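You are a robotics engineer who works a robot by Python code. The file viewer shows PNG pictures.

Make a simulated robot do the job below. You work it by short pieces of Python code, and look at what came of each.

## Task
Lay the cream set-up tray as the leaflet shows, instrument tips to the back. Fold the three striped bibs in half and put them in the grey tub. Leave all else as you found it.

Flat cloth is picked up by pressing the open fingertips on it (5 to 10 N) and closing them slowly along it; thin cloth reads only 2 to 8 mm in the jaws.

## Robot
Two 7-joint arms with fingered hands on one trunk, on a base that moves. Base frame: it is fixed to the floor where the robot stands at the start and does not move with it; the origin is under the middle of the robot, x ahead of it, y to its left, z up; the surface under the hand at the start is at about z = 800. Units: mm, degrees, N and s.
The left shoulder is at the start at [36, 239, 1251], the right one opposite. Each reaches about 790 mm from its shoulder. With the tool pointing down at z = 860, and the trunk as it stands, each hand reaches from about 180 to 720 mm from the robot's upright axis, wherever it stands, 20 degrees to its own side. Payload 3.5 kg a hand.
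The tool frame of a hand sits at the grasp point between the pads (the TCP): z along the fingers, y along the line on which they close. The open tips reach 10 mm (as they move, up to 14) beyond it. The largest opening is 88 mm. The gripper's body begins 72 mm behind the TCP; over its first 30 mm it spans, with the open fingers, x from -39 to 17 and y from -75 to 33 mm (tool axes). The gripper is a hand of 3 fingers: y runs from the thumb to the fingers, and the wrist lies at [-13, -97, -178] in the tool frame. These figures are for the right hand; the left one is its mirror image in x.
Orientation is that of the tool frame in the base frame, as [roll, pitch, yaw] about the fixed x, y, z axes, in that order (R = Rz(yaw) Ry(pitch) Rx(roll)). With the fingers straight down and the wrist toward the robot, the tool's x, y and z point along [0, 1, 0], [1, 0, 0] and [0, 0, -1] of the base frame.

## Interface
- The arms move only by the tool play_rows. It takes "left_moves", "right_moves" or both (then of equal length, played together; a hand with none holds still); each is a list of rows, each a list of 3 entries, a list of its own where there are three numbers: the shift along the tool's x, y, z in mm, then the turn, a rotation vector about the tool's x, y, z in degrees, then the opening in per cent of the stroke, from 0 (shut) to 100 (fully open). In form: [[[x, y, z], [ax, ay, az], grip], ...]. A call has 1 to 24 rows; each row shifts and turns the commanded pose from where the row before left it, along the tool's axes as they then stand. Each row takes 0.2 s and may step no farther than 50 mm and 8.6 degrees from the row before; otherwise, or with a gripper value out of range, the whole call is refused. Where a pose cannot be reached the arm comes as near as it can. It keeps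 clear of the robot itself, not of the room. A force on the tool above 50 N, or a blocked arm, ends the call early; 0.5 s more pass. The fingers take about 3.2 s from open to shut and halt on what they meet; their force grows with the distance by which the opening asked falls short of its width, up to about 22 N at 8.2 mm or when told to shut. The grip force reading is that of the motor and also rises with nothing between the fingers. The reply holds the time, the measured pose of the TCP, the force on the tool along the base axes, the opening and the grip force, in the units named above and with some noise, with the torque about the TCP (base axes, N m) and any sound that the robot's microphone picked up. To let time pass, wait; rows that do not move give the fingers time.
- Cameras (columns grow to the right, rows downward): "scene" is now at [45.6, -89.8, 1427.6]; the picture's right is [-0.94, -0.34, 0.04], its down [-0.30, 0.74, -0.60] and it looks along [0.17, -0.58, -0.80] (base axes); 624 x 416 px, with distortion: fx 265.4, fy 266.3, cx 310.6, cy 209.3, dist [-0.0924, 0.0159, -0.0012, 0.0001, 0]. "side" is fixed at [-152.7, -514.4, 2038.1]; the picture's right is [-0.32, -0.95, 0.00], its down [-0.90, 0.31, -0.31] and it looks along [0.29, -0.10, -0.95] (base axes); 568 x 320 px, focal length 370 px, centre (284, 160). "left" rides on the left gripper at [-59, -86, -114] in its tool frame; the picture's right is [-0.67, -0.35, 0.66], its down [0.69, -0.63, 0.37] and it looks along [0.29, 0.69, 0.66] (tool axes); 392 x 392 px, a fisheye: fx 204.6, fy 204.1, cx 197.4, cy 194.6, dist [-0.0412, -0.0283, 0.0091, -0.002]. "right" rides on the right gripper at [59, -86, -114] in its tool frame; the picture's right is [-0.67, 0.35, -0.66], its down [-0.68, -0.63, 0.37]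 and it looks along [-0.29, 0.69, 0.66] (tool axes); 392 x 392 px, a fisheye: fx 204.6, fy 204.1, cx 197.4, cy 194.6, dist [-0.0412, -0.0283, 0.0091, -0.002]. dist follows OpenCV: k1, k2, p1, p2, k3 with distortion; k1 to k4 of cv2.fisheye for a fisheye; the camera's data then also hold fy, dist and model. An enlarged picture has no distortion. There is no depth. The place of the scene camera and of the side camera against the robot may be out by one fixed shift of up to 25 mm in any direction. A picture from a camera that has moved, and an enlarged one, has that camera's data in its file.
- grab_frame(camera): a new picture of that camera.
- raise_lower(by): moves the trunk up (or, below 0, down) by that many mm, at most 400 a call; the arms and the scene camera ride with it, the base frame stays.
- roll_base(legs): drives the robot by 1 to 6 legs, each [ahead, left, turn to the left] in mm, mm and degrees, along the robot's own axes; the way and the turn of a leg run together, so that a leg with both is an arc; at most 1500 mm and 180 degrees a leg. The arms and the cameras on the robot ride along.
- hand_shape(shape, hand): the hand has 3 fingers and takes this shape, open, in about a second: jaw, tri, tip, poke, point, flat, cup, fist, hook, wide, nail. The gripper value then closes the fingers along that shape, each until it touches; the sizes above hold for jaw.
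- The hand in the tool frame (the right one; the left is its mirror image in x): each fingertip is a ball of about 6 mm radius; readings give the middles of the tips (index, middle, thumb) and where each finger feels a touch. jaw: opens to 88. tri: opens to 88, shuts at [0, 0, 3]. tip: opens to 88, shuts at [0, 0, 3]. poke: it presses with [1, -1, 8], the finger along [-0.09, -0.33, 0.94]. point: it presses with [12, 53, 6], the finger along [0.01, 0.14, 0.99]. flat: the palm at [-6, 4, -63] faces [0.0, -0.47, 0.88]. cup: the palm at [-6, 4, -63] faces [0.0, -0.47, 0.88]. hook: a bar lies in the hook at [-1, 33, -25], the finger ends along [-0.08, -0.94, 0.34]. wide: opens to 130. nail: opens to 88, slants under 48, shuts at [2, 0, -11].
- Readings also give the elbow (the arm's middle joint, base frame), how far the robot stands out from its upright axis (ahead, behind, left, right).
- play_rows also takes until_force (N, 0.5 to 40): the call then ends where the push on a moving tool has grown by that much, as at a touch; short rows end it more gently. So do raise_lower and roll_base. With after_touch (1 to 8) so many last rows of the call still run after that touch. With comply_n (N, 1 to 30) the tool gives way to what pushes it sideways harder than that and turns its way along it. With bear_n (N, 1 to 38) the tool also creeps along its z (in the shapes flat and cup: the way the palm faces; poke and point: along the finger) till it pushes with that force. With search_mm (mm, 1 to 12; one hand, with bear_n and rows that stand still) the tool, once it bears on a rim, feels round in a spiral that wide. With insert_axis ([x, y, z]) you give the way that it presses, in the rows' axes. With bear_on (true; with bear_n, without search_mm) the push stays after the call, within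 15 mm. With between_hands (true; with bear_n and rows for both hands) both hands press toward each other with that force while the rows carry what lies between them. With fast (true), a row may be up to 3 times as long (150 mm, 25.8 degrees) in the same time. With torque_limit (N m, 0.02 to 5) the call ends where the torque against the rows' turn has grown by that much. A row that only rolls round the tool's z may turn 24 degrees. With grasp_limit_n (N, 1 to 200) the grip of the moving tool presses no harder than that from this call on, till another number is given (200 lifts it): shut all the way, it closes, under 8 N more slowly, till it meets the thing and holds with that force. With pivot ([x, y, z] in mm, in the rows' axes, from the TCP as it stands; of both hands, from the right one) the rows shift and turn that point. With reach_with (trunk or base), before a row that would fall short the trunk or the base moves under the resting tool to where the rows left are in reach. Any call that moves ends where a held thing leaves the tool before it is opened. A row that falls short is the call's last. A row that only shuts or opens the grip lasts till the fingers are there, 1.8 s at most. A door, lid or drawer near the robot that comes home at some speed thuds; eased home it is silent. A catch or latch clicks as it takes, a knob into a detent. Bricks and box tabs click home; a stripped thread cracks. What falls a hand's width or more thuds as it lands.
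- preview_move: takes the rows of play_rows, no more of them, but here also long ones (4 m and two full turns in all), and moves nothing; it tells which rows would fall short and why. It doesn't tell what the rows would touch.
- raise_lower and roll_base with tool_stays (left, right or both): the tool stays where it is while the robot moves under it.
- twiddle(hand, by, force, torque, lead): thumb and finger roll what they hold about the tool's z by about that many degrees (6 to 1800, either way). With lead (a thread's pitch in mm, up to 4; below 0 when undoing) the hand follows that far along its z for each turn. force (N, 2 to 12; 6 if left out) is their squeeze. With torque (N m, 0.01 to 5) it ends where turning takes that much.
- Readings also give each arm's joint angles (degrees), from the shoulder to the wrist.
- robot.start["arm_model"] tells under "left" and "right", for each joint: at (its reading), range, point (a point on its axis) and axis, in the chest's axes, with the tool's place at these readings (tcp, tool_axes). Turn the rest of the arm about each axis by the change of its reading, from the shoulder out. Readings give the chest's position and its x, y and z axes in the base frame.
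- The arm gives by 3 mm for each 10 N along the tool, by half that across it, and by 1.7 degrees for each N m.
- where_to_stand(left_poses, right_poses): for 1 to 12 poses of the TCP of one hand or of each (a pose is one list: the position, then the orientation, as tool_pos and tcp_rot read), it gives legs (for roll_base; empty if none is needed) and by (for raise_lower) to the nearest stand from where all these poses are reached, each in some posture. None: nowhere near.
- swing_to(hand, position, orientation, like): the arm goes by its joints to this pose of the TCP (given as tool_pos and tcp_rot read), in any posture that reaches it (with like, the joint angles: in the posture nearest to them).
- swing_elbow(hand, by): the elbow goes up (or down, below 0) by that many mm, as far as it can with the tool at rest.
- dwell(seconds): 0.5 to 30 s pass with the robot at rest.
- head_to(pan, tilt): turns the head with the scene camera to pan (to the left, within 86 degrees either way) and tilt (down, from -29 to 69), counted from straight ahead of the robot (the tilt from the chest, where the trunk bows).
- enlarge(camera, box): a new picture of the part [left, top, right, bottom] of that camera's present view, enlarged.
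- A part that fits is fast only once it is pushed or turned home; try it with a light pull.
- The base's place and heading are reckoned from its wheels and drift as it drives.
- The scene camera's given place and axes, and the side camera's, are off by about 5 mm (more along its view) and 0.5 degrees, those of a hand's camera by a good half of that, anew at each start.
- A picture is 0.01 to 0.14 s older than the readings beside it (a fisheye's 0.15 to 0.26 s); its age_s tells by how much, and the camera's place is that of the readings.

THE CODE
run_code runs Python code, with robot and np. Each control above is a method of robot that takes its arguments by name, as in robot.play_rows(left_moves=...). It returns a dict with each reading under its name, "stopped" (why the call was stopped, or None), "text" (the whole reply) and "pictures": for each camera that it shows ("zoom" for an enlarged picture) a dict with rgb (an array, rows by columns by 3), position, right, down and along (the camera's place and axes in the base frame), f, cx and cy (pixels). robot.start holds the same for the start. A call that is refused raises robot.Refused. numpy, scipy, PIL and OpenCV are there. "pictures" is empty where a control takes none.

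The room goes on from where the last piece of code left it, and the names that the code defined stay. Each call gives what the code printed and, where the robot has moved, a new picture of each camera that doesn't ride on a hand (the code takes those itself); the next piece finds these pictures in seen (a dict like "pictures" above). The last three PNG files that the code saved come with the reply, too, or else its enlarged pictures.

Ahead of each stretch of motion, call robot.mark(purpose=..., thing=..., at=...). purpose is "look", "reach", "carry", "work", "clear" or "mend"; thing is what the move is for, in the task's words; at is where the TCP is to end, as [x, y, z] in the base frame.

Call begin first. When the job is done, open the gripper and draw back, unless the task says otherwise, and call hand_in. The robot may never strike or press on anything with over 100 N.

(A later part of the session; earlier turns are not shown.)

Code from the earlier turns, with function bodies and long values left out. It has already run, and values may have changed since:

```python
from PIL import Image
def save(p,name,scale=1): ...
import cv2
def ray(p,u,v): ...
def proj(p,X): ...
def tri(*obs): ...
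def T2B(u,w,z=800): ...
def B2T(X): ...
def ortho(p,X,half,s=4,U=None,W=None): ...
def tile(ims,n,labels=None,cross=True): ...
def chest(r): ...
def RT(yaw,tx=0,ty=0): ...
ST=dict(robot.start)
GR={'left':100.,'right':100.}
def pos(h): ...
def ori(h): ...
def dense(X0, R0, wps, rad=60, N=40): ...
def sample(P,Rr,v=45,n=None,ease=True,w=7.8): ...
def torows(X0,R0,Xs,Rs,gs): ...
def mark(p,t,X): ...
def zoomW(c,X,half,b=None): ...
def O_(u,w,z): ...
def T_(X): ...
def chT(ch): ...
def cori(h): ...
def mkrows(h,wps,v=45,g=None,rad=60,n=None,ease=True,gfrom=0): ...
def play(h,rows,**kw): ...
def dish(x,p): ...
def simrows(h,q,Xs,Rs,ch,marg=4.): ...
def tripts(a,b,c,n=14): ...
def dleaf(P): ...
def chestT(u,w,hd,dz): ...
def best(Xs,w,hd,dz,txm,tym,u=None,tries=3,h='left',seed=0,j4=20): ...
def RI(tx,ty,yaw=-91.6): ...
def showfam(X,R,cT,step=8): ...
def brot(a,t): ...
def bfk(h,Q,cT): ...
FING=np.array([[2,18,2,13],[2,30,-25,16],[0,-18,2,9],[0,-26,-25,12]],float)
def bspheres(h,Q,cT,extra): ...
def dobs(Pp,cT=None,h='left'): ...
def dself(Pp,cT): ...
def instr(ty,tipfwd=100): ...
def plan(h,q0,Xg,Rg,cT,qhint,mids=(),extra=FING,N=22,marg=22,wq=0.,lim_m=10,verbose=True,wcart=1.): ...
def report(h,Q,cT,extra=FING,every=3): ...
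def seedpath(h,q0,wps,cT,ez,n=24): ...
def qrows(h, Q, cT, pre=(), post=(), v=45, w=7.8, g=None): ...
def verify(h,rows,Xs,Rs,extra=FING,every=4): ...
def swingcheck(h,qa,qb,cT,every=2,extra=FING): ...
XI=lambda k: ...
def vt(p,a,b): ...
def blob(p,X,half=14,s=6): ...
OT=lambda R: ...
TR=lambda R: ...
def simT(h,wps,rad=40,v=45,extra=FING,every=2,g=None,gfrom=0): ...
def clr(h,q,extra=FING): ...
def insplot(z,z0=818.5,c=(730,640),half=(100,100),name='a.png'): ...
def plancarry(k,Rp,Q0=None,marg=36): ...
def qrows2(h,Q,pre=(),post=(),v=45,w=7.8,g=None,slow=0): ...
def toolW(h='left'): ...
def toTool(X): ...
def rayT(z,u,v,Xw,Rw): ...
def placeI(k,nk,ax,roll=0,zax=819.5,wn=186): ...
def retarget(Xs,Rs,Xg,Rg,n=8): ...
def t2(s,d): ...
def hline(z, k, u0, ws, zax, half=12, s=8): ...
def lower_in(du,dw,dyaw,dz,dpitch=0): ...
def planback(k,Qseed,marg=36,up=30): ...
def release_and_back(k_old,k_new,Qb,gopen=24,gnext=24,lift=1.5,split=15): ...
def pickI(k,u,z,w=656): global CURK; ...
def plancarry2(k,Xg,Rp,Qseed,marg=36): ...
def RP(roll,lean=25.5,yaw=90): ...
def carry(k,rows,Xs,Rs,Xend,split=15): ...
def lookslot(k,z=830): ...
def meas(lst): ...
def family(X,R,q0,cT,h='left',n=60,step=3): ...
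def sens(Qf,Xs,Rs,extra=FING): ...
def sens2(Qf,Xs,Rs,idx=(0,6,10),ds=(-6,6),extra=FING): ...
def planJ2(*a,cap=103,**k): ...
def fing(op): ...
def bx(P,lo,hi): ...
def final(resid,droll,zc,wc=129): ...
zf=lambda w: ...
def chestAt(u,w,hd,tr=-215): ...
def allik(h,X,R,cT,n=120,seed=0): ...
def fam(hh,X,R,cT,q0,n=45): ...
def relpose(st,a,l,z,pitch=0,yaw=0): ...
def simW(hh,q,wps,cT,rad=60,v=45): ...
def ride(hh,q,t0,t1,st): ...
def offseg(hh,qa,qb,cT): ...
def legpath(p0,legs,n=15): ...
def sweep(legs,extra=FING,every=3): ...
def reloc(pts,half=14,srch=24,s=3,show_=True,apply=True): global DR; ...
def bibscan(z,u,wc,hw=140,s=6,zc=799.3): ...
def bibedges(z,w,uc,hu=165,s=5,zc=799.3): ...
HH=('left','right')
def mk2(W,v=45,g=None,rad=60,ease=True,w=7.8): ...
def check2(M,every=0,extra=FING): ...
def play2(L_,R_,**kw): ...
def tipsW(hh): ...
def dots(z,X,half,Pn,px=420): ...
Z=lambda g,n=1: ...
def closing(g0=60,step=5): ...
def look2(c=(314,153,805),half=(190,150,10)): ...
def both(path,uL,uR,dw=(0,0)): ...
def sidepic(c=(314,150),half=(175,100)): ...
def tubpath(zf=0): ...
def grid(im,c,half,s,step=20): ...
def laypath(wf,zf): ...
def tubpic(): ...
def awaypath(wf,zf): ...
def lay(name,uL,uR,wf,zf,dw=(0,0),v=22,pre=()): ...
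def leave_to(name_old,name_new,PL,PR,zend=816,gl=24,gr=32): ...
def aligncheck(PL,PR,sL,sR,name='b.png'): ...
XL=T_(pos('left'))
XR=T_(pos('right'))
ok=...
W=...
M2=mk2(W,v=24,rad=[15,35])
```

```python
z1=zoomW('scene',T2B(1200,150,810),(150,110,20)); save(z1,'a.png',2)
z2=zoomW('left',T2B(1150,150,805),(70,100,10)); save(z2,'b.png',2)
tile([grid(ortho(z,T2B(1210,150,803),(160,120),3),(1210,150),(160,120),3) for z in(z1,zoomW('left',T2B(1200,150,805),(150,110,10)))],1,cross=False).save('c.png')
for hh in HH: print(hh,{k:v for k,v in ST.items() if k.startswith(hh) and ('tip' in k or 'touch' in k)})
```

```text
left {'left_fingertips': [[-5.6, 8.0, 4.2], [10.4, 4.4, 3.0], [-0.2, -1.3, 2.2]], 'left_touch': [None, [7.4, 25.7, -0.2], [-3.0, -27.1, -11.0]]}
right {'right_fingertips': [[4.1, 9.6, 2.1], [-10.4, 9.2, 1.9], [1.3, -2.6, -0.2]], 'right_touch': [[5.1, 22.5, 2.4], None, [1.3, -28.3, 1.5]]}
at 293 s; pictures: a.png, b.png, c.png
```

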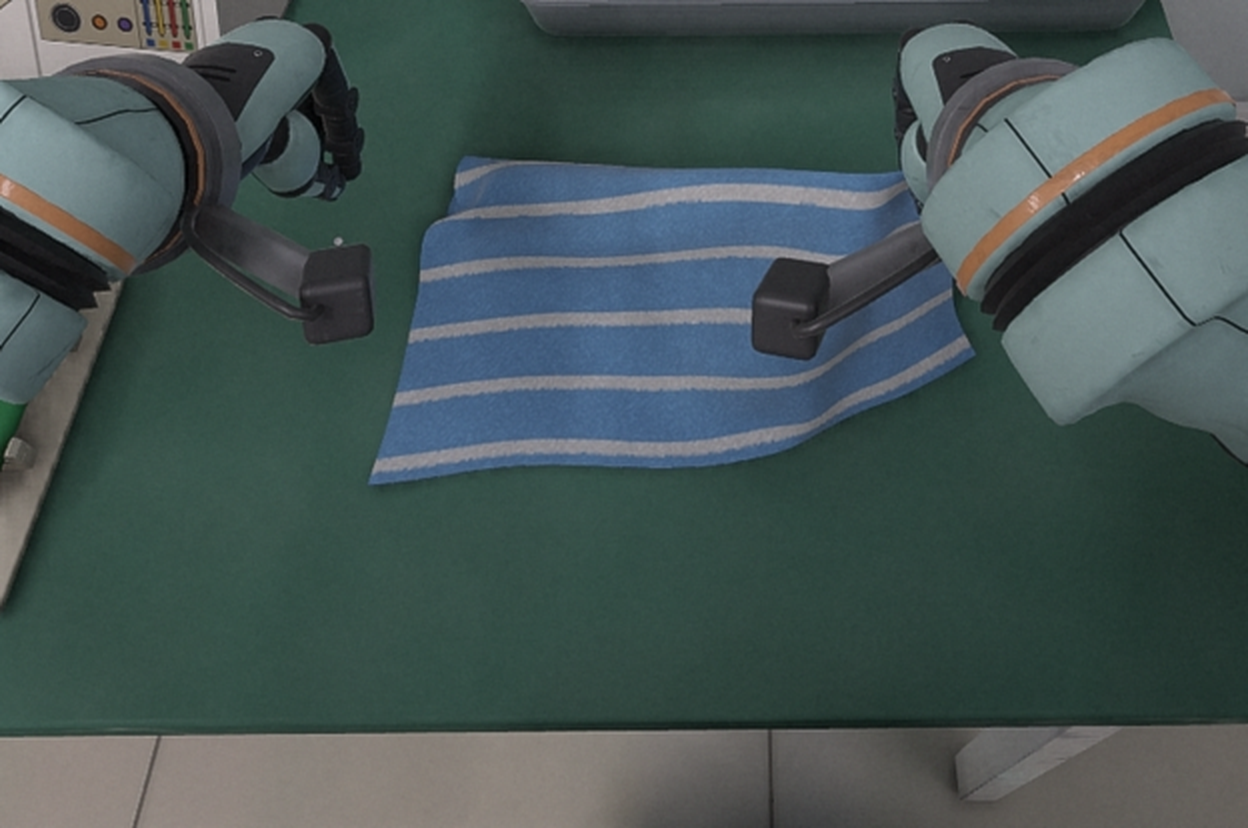

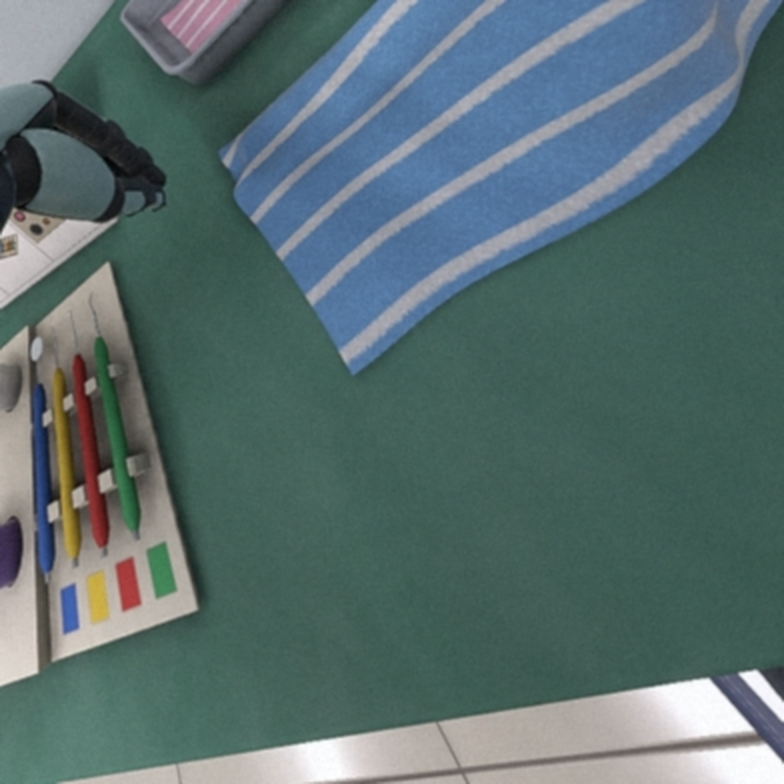

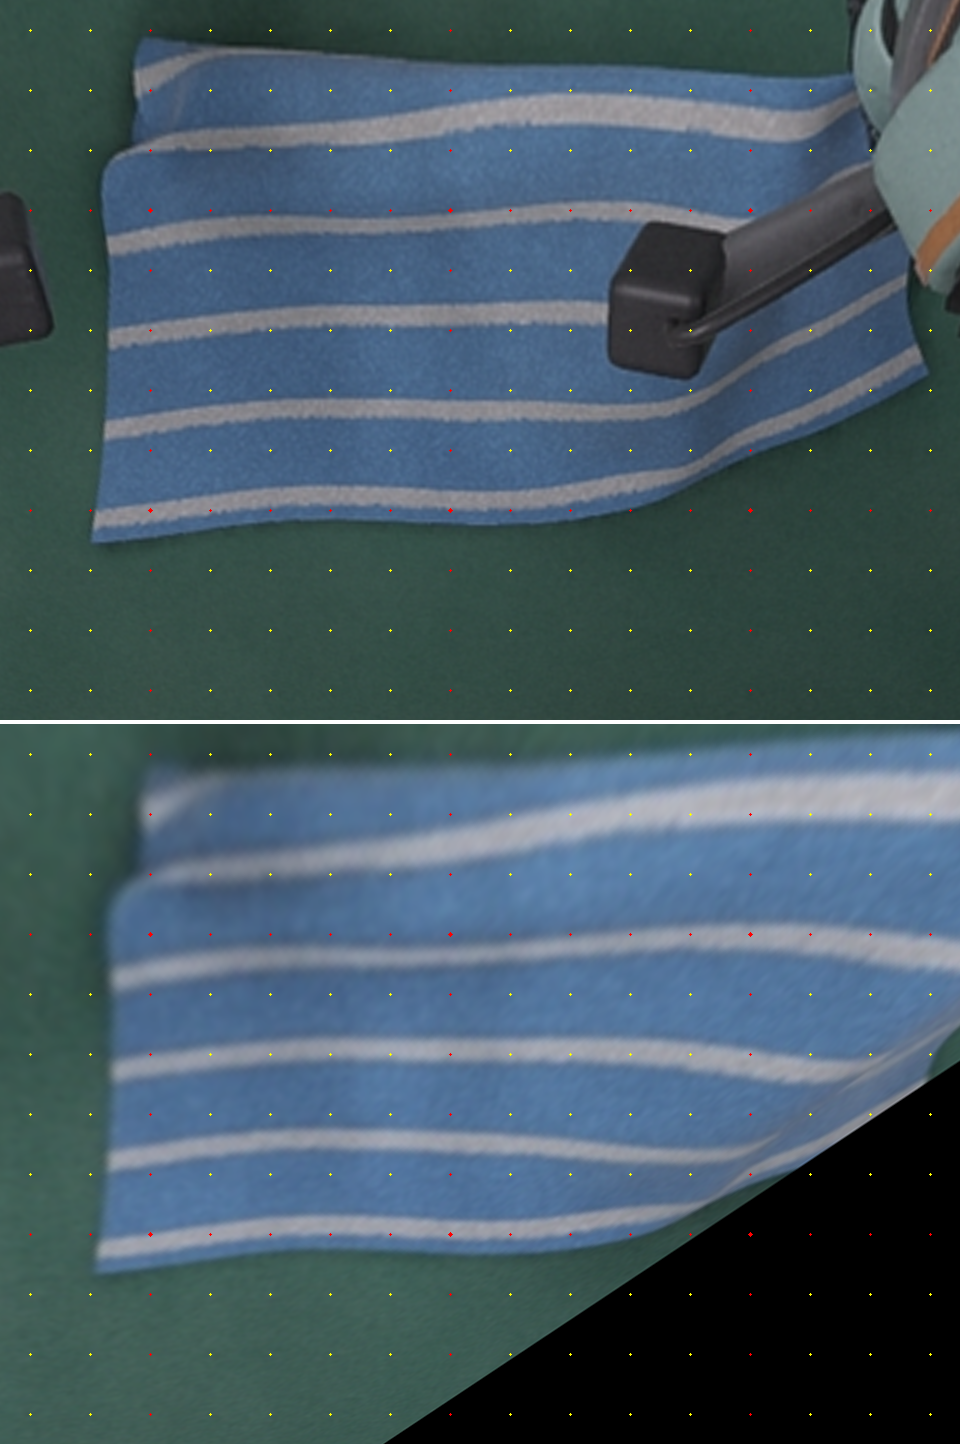

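```python
C=(1105,228,808)
zs={c:zoomW(c,T2B(*C),(40,50,10)) for c in('scene','side','left','right')}
for c in zs: print(c,zs[c]['rgb'].shape,T_(zs[c]['position']).round())
tile([np.array(Image.fromarray(zs[c]['rgb'].astype(np.uint8)).resize((int(600*zs[c]['rgb'].shape[1]/zs[c]['rgb'].shape[0]),600),Image.LANCZOS))[:, :900] for c in('scene','side')],1,cross=False).save('a.png')
save(zs['left'],'b.png',2); save(zs['right'],'c.png',2)
```

```text
scene (414, 624, 3) [1241.  -59. 1335.]
side (320, 568, 3) [ 673. -180. 2035.]
left (392, 392, 3) [1126.   81. 1032.]
right (392, 392, 3) [1257.   82. 1029.]
at 293 s; pictures: a.png, b.png, c.png
```

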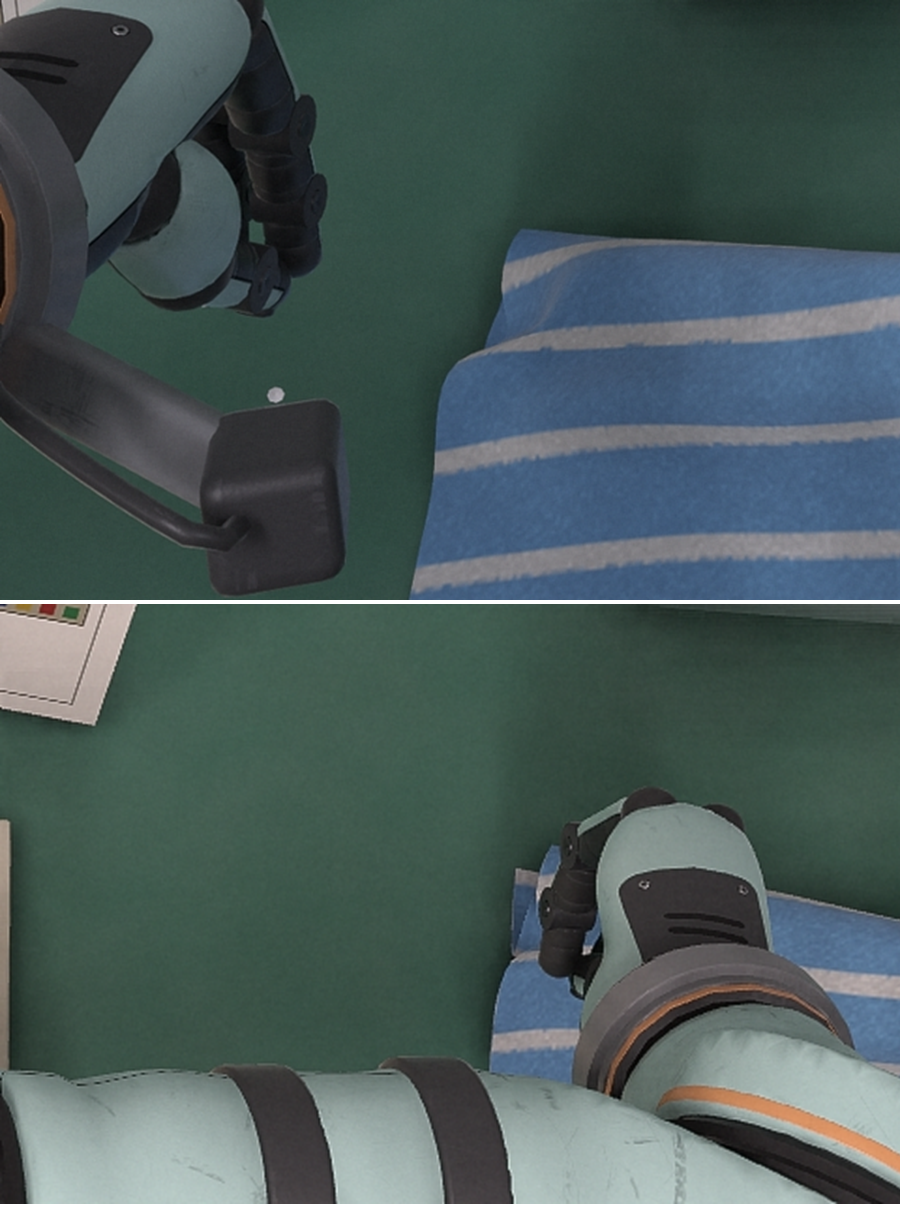

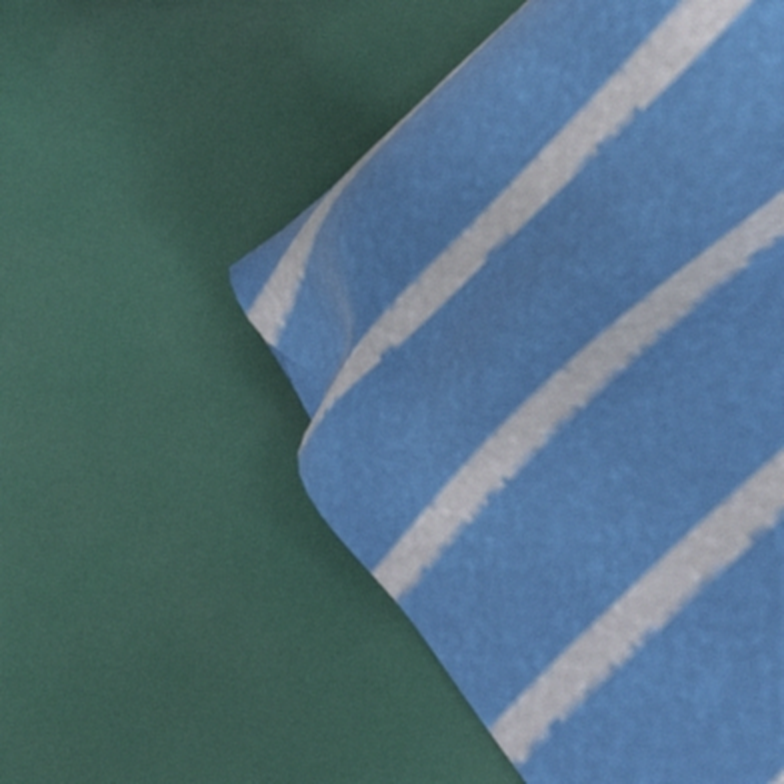

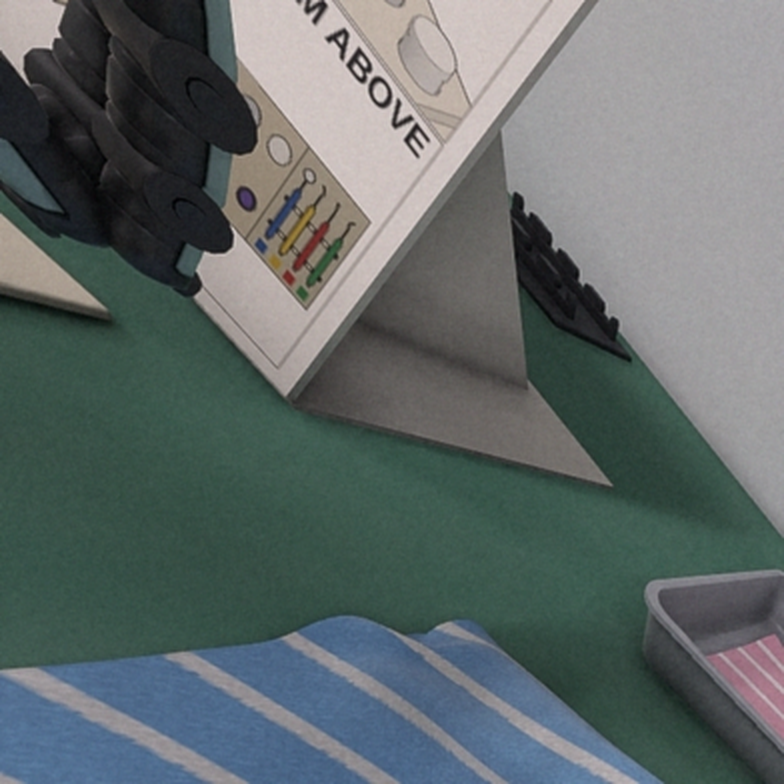

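```python
XR=T_(pos('right'))
C=(1325,171,880)
zs={c:zoomW(c,T2B(*C),(45,45,50)) for c in('side','left','right')}
save(zs['side'],'a.png',2); save(zs['left'],'b.png',2); save(zs['right'],'c.png',2)
```

```text
at 293 s; pictures: a.png, b.png, c.png
```

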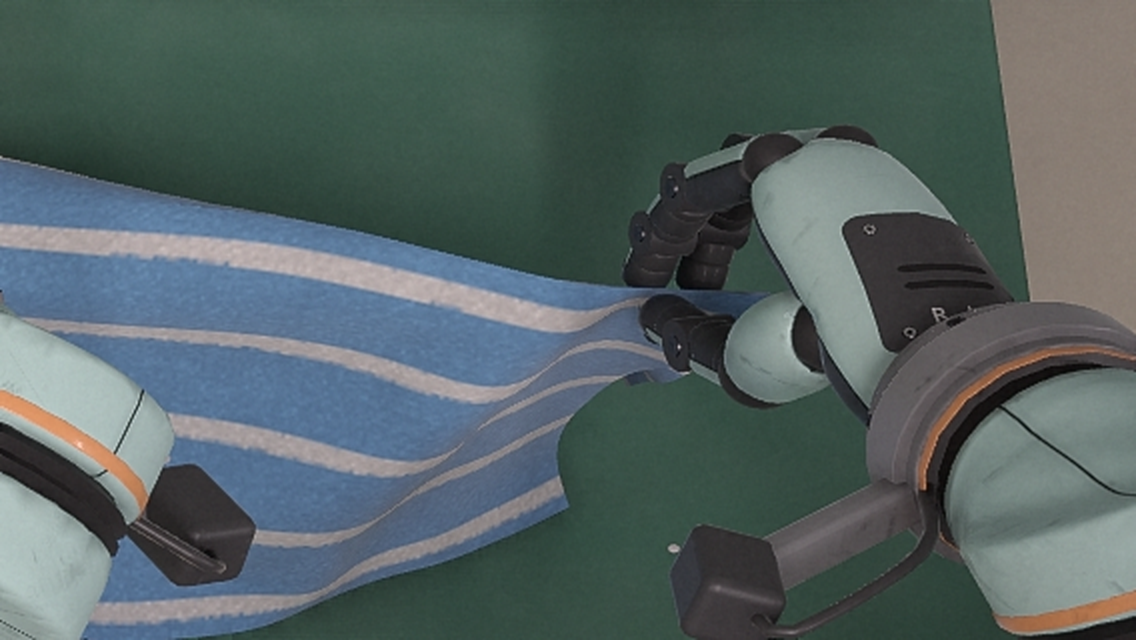

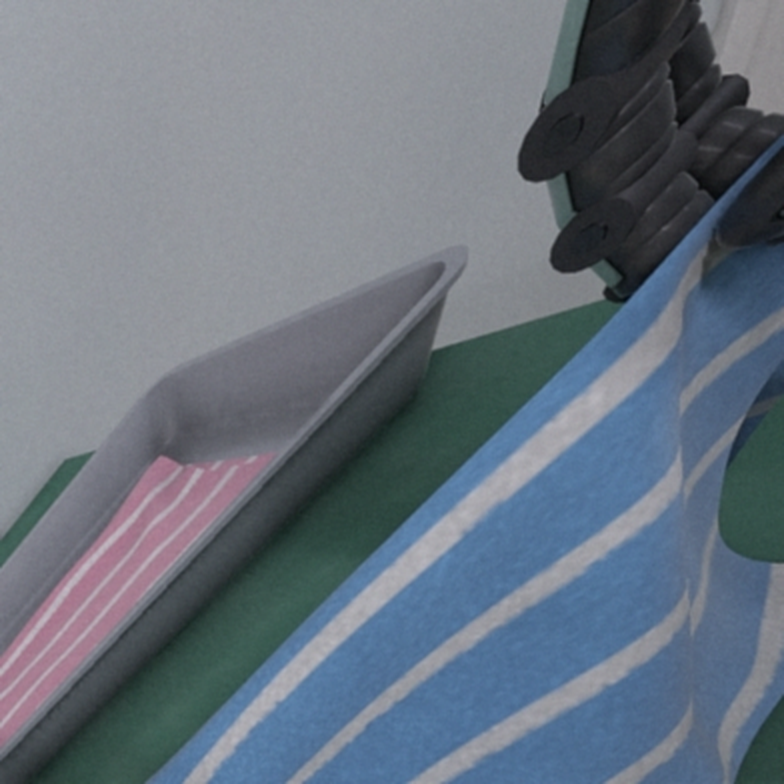

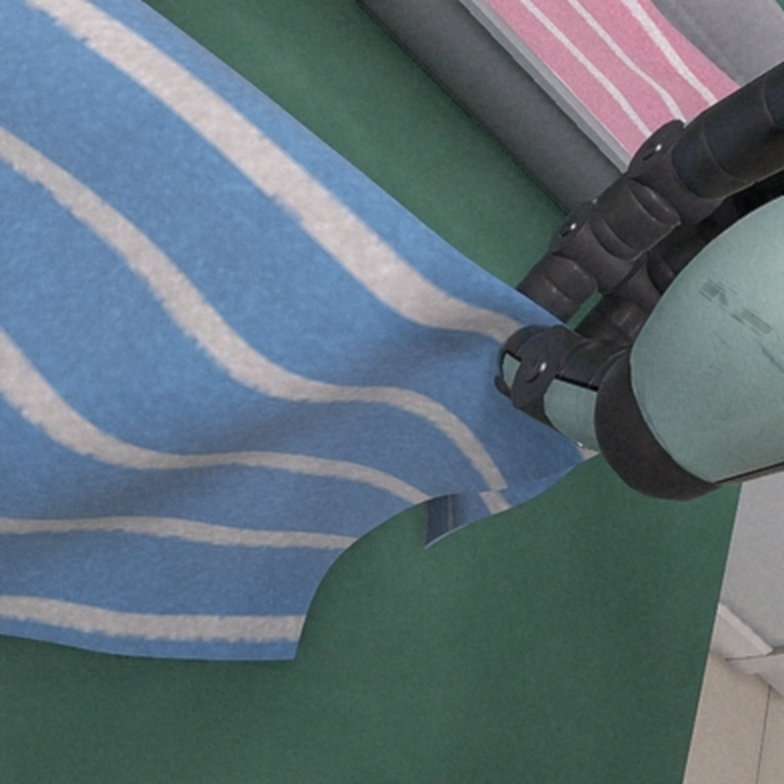

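```python
C=(1095,210,808)
zs={c:zoomW(c,T2B(*C),(30,55,8)) for c in('scene','side','left','right')}
def crop(z,C,hw):
    uv=proj(z,T2B(*C))[0]; d=np.linalg.norm(z['position']-T2B(*C)); r=hw*z['f']/d
    x0,y0=uv[0]-r,uv[1]-r; s=600/(2*r)
    M=np.array([[s,0,-x0*s],[0,s,-y0*s]]); return cv2.warpAffine(z['rgb'].astype(np.uint8),M,(600,600),flags=cv2.INTER_CUBIC),(x0,y0,s)
cr={c:crop(zs[c],C,60) for c in zs}
tile([cr[c][0] for c in cr],2,cross=False).save('a.png')
```

```text
at 293 s; pictures: a.png
```

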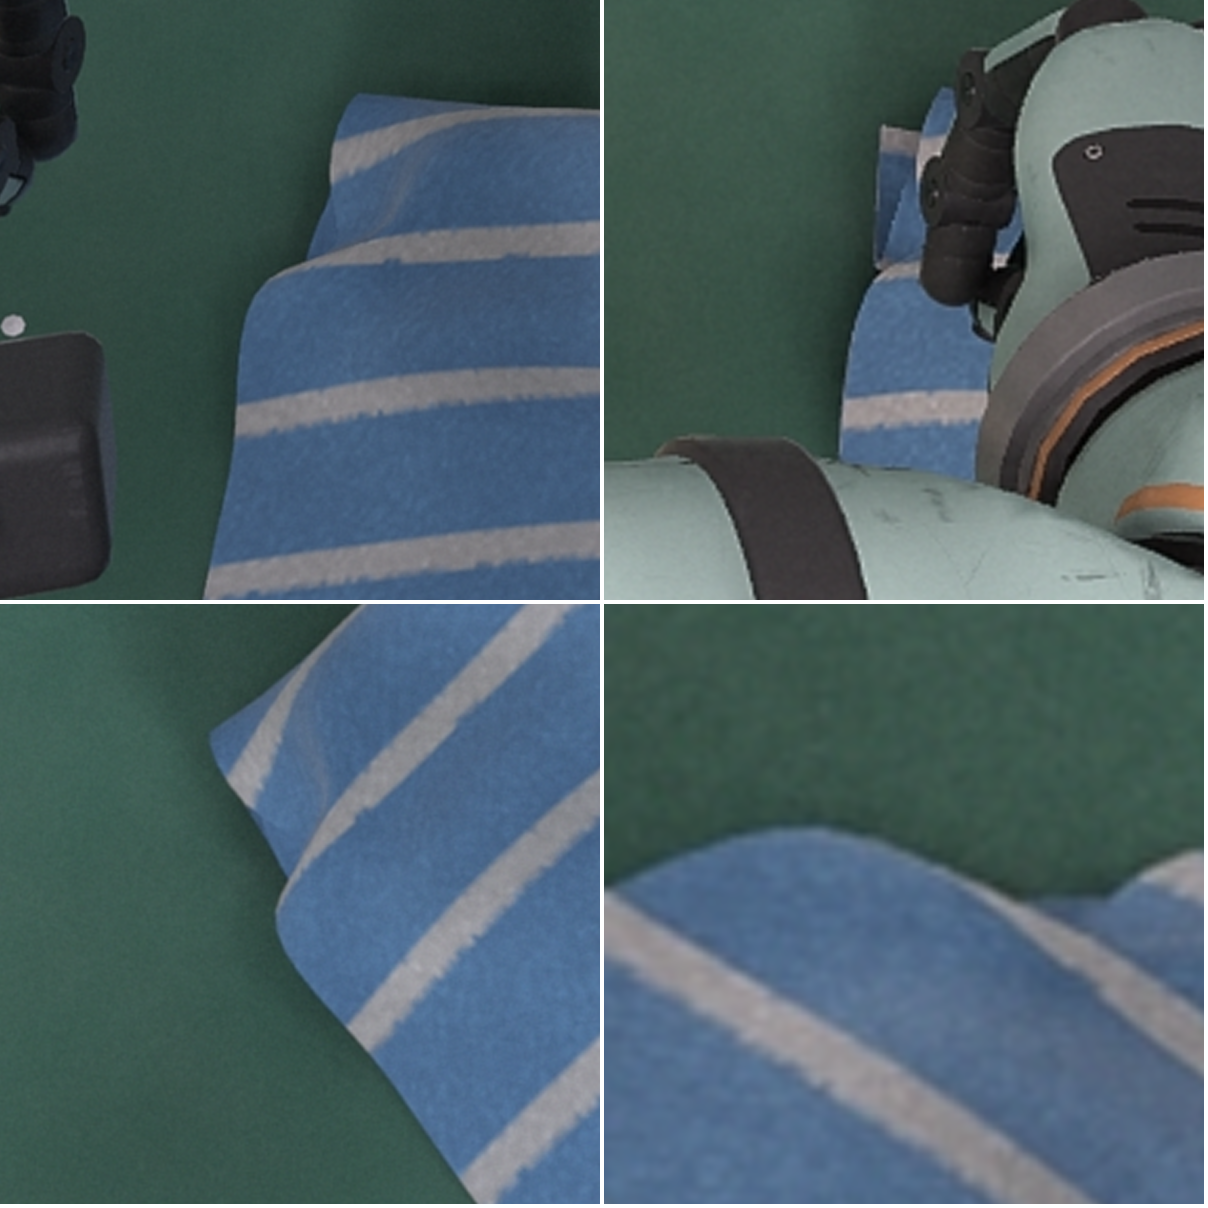

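```python
off={'scene':(0,0),'side':(604,0),'left':(0,604),'right':(604,604)}
def P_(c,x,y):
    x0,y0,s=cr[c][1]; return (zs[c],x0+(x-off[c][0])/s,y0+(y-off[c][1])/s)
pts={'4th':{'scene':(237,422),'side':(842,413),'left':(362,1038),'right':(600,893)},
     '5th':{'scene':(280,272),'side':(885,270),'left':(288,885),'right':(905,850)},
     '6th':{'scene':(332,160),'side':(917,160),'left':(238,792),'right':(1165,865)},
     '3rd':{'scene':(208,585),'left':(470,1190)}}
for k,o in pts.items():
    X,res=tri(*[P_(c,*xy) for c,xy in o.items()]); print(k,B2T(X).round(1),res)
    if 'side' in o:
        X,res=tri(*[P_(c,*xy) for c,xy in o.items() if c!='right']); print('   ',B2T(X).round(1),res)
for nm,xy in(('backcorner',(880,124)),('innerfold',(877,268))):
    p,u,v=P_('side',*xy); o,d=ray(p,u,v); X=o+d*(800-o[2])/d[2]; print(nm,B2T(X).round(1))
```

```text
4th [1085.8  188.7  801.4] [0.4, 0.9, 3.0, 2.3]
    [1085.9  189.2  798.4] [1.5, 0.6, 1.9]
5th [1092.1  214.2  810.3] [1.1, 1.5, 3.7, 1.5]
    [1092.4  215.9  806.9] [2.4, 0.4, 2.8]
6th [1097.7  236.8  811.1] [1.1, 0.5, 1.9, 0.8]
    [1097.9  237.7  809.5] [1.5, 0.2, 1.4]
3rd [1091.5  149.9  819.9] [0.1, 0.1]
backcorner [1094.1  247.5  800. ]
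innerfold [1092.8  218.5  800. ]
at 293 s; pictures: none, as the robot has not moved
```

```python
TH_=np.array([-0.2,-32.5,2.6])
def thumbpose(u,w,z,p):
    R=RT(0,p); return (np.array([u,w,z])-R@TH_,R)
print(RT(0,-18).round(2), thumbpose(1114,205,806,-18)[0], thumbpose(1114,135,806,-1.5)[0])
print(T_(pos('left')),TR(ori('left')).round(3),GR)
```

```text
[[-1.    0.    0.  ]
 [ 0.    0.95  0.31]
 [ 0.    0.31 -0.95]] [1113.8   235.11  818.52] [1113.8   167.42  809.45]
[1075.9   175.72  922.99] [[-1.    0.    0.  ]
 [ 0.    1.    0.08]
 [-0.    0.08 -1.  ]] {'left': 0, 'right': 0}
at 293 s; pictures: none, as the robot has not moved
```

```python
def tw(p): return (O_(*p[0]),OT(p[1]))
wp=[thumbpose(1112,203,850,-17),thumbpose(1114,205,818,-18)]
rows,Xs,Rs=mkrows('left',[tw(p) for p in wp],v=16,g=60,rad=25)
print(len(rows)); ch=chest(ST)
Qf=simrows('left',ST['left_joint angles'],Xs,Rs,ch); print(Qf[::2].round()); report('left',Qf,chT(ch),FING,0)
P2,R2,_=dense(Xs[-1],Rs[-1],[tw(thumbpose(1114,205,806,-18)),tw(thumbpose(1114,135,806,-18)),tw(thumbpose(1114,135,806,-1.5))],2); X2,R2=sample(P2,R2,15,None,True)
Q2=simrows('left',Qf[-1],X2,R2,ch); print(Q2[::2].round()); report('left',Q2,chT(ch),FING,0)
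r=robot.preview_move(left_moves=(rows+torows(Xs[-1],Rs[-1],X2,R2,[60]*len(X2)))[:24]); print(r['text'][:400])
```

```text
10
[[  56.   69.  -60.  143.   63. -104.  118.]
 [  54.   64.  -62.  139.   54. -103.  118.]
 [  52.   60.  -65.  134.   44. -101.  118.]
 [  50.   56.  -68.  130.   34.  -98.  118.]
 [  49.   54.  -70.  126.   28.  -95.  118.]]
  min clearance 15 (knot 9, sphere 24), arm 121, self 139, joint margin 1, TCP way 114
[[  48.   53.  -71.  124.   26.  -94.  118.]
 [  46.   53.  -72.  127.   24.  -96.  120.]
 [  42.   53.  -73.  131.   23. -101.  122.]
 [  40.   53.  -72.  134.   25. -104.  123.]
 [  45.   54.  -69.  132.   42. -102.  118.]]
  min clearance -4 (knot 9, sphere 22), arm 109, self 86, joint margin 10, TCP way 80
every row is in reach
left fingertips at the last pose, as now bent (base frame): [[1.0, -1066.0, 806.0], [4.0, -1051.0, 807.0], [-4.0, -1057.0, 808.0]]
at 293 s; pictures: scene, side
```

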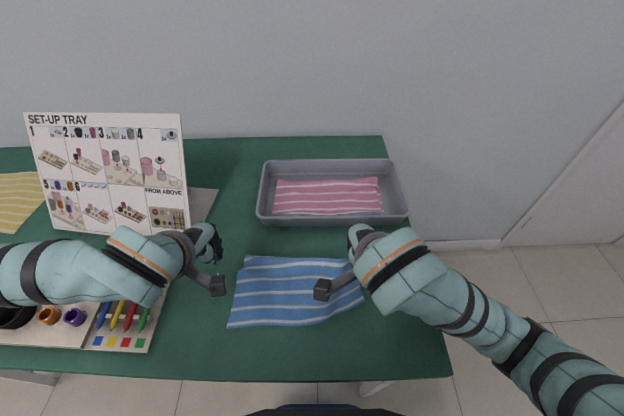

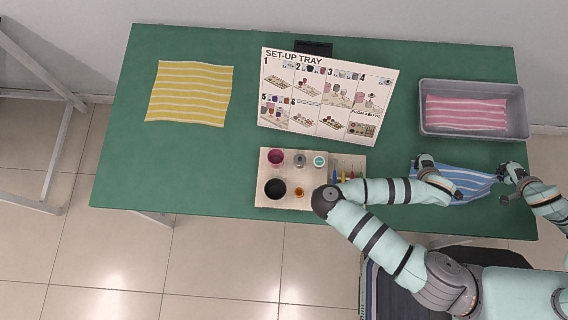

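```python
mark('mend','blue striped bib',O_(*wp[-1][0]))
r=play('left',rows+Z(60))
print(T_(pos('left')),ST['left_finger_gap'],ST['right_finger_gap'],tipsW('left').round(1))
tw_=tipsW('left'); Pn=np.r_[tw_,[[tw_[2][0],tw_[2][1],z] for z in(799,803,807)]]
tile([dots(zoomW(c,T2B(1114,215,812),(45,55,12)),(1114,215,812),60,Pn) for c in('left','scene','right','side')],2,cross=False).save('b.png')
```

```text
left t 296.1 stop None pos [   59.5 -1084.8   830.8] rot [162.0, 0.0, 66.3] F [-1.1, 0.6, 1.0] gap 51.7 gf 0.0 q [47.8, 53.9, -70.1, 125.5, 26.8, -94.3, 117.9] elbow [-26.0, -734.0, 1019.0] chest [-416.4, -1039.7, 1155.3]
   {"left joints allow a turn about the tool's z of": [330.0, -90.0]}
[1113.7   234.9   830.39] 51.7 9.8 [[1119.   266.6  837.6]
 [1105.4  266.5  837.5]
 [1113.6  204.   818.8]]
at 296 s; pictures: scene, side, b.png
```

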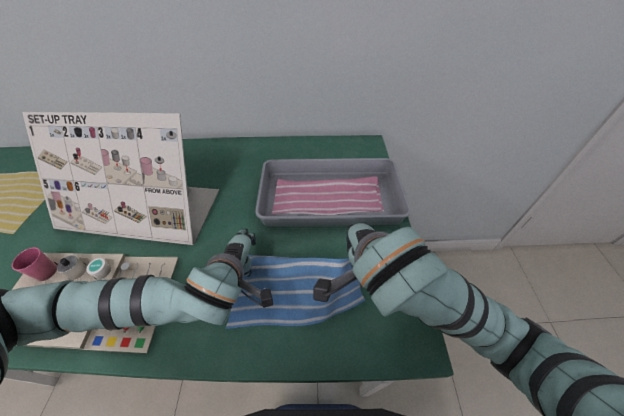

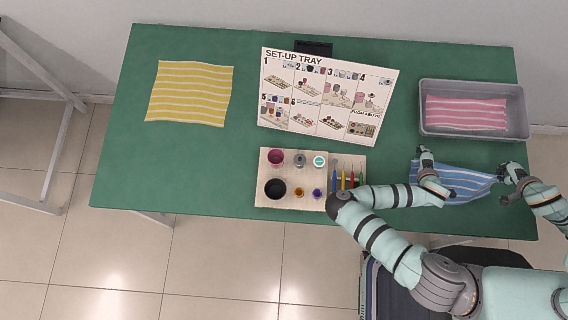

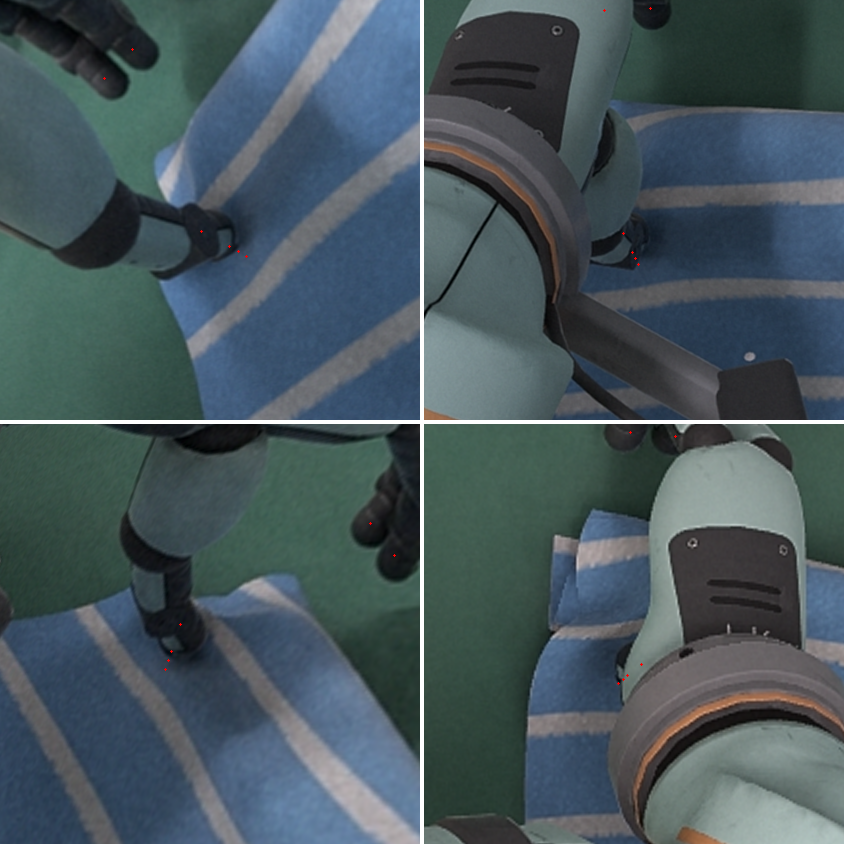

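```python
Rt=TR(cori('left'))
def sh(d): return [[float(a) for a in Rt.T@np.array(d,float)],[0,0,0],60]
rows=[sh([0,0.5,-10])]+Z(60,3)+[sh([0,-d,0]) for d in(4,7,9,10,10,10,9,7,4)]+Z(60)
mark('mend','blue striped bib',O_(1114,165,818))
r=play('left',rows,bear_n=5)
print(T_(pos('left')),tipsW('left').round(1),ST['right_finger_gap'])
tw_=tipsW('left'); Pn=tw_
tile([dots(zoomW(c,T2B(1114,165,812),(55,100,12)),(1114,165,812),100,Pn) for c in('left','scene','right','side')],2,cross=False).save('b.png')
```

```text
left t 299.4 stop None pos [    2.1 -1059.9   819.4] rot [161.8, 0.1, 66.4] F [11.3, -4.4, 18.2] gap 58.7 gf 0.0 q [38.1, 53.3, -70.6, 134.1, 20.6, -102.8, 121.0] elbow [-56.0, -712.0, 989.0] chest [-416.4, -1040.5, 1155.4]
   {"left joints allow a turn about the tool's z of": [250.0, -80.0]}
[1113.97  172.33  818.99] [[1119.2  204.1  826.3]
 [1105.6  203.9  826.2]
 [1114.2  146.4  807.3]] 9.8
at 300 s; pictures: scene, side, b.png
```

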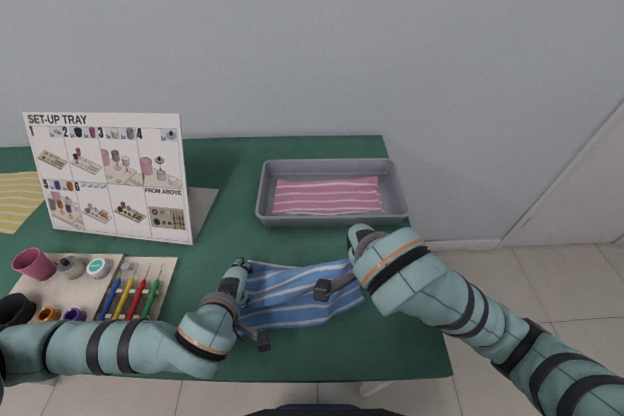

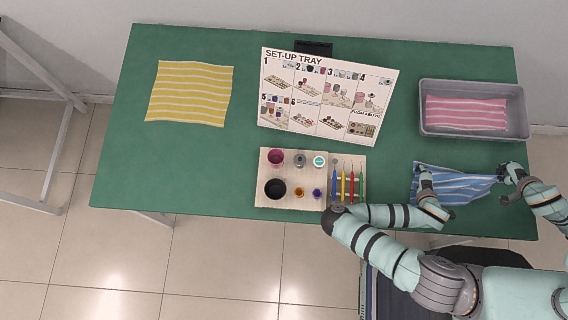

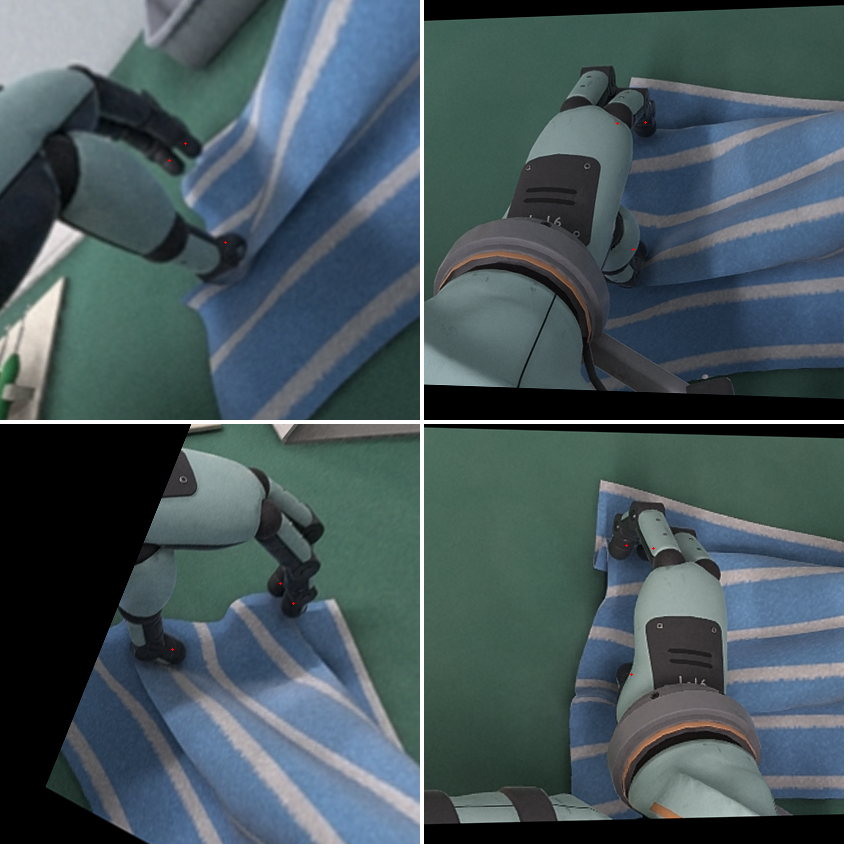

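```python
print({k:v for k,v in ST.items() if k.startswith('left') and ('tip' in k or 'touch' in k or 'force' in k)})
C=(1135,165,805)
zs={c:zoomW(c,T2B(*C),(70,95,8)) for c in('scene','side','left','right')}
cr={c:crop(zs[c],C,100) for c in zs}
tile([cr[c][0] for c in cr],2,cross=False).save('a.png')
tile([grid(ortho(zs[c],T2B(1150,165,802),(80,100),4),(1150,165),(80,100),4) for c in('scene','side')],2,cross=False).save('b.png')
tile([grid(ortho(zs[c],T2B(1150,165,802),(80,100),4),(1150,165),(80,100),4) for c in('left','right')],2,cross=False).save('c.png')
```

```text
{'left_force': [11.3, -4.4, 18.2], 'left_grip_force': 0.0, 'left_fingertips': [[-5.3, 32.4, 3.0], [8.3, 32.3, 3.0], [-0.2, -28.3, 3.0]], 'left_mean force': [-0.8, -0.9, 6.72], 'left_touch': [None, [7.4, 25.7, -0.2], [-3.0, -27.1, -11.0]]}
at 300 s; pictures: a.png, b.png, c.png
```

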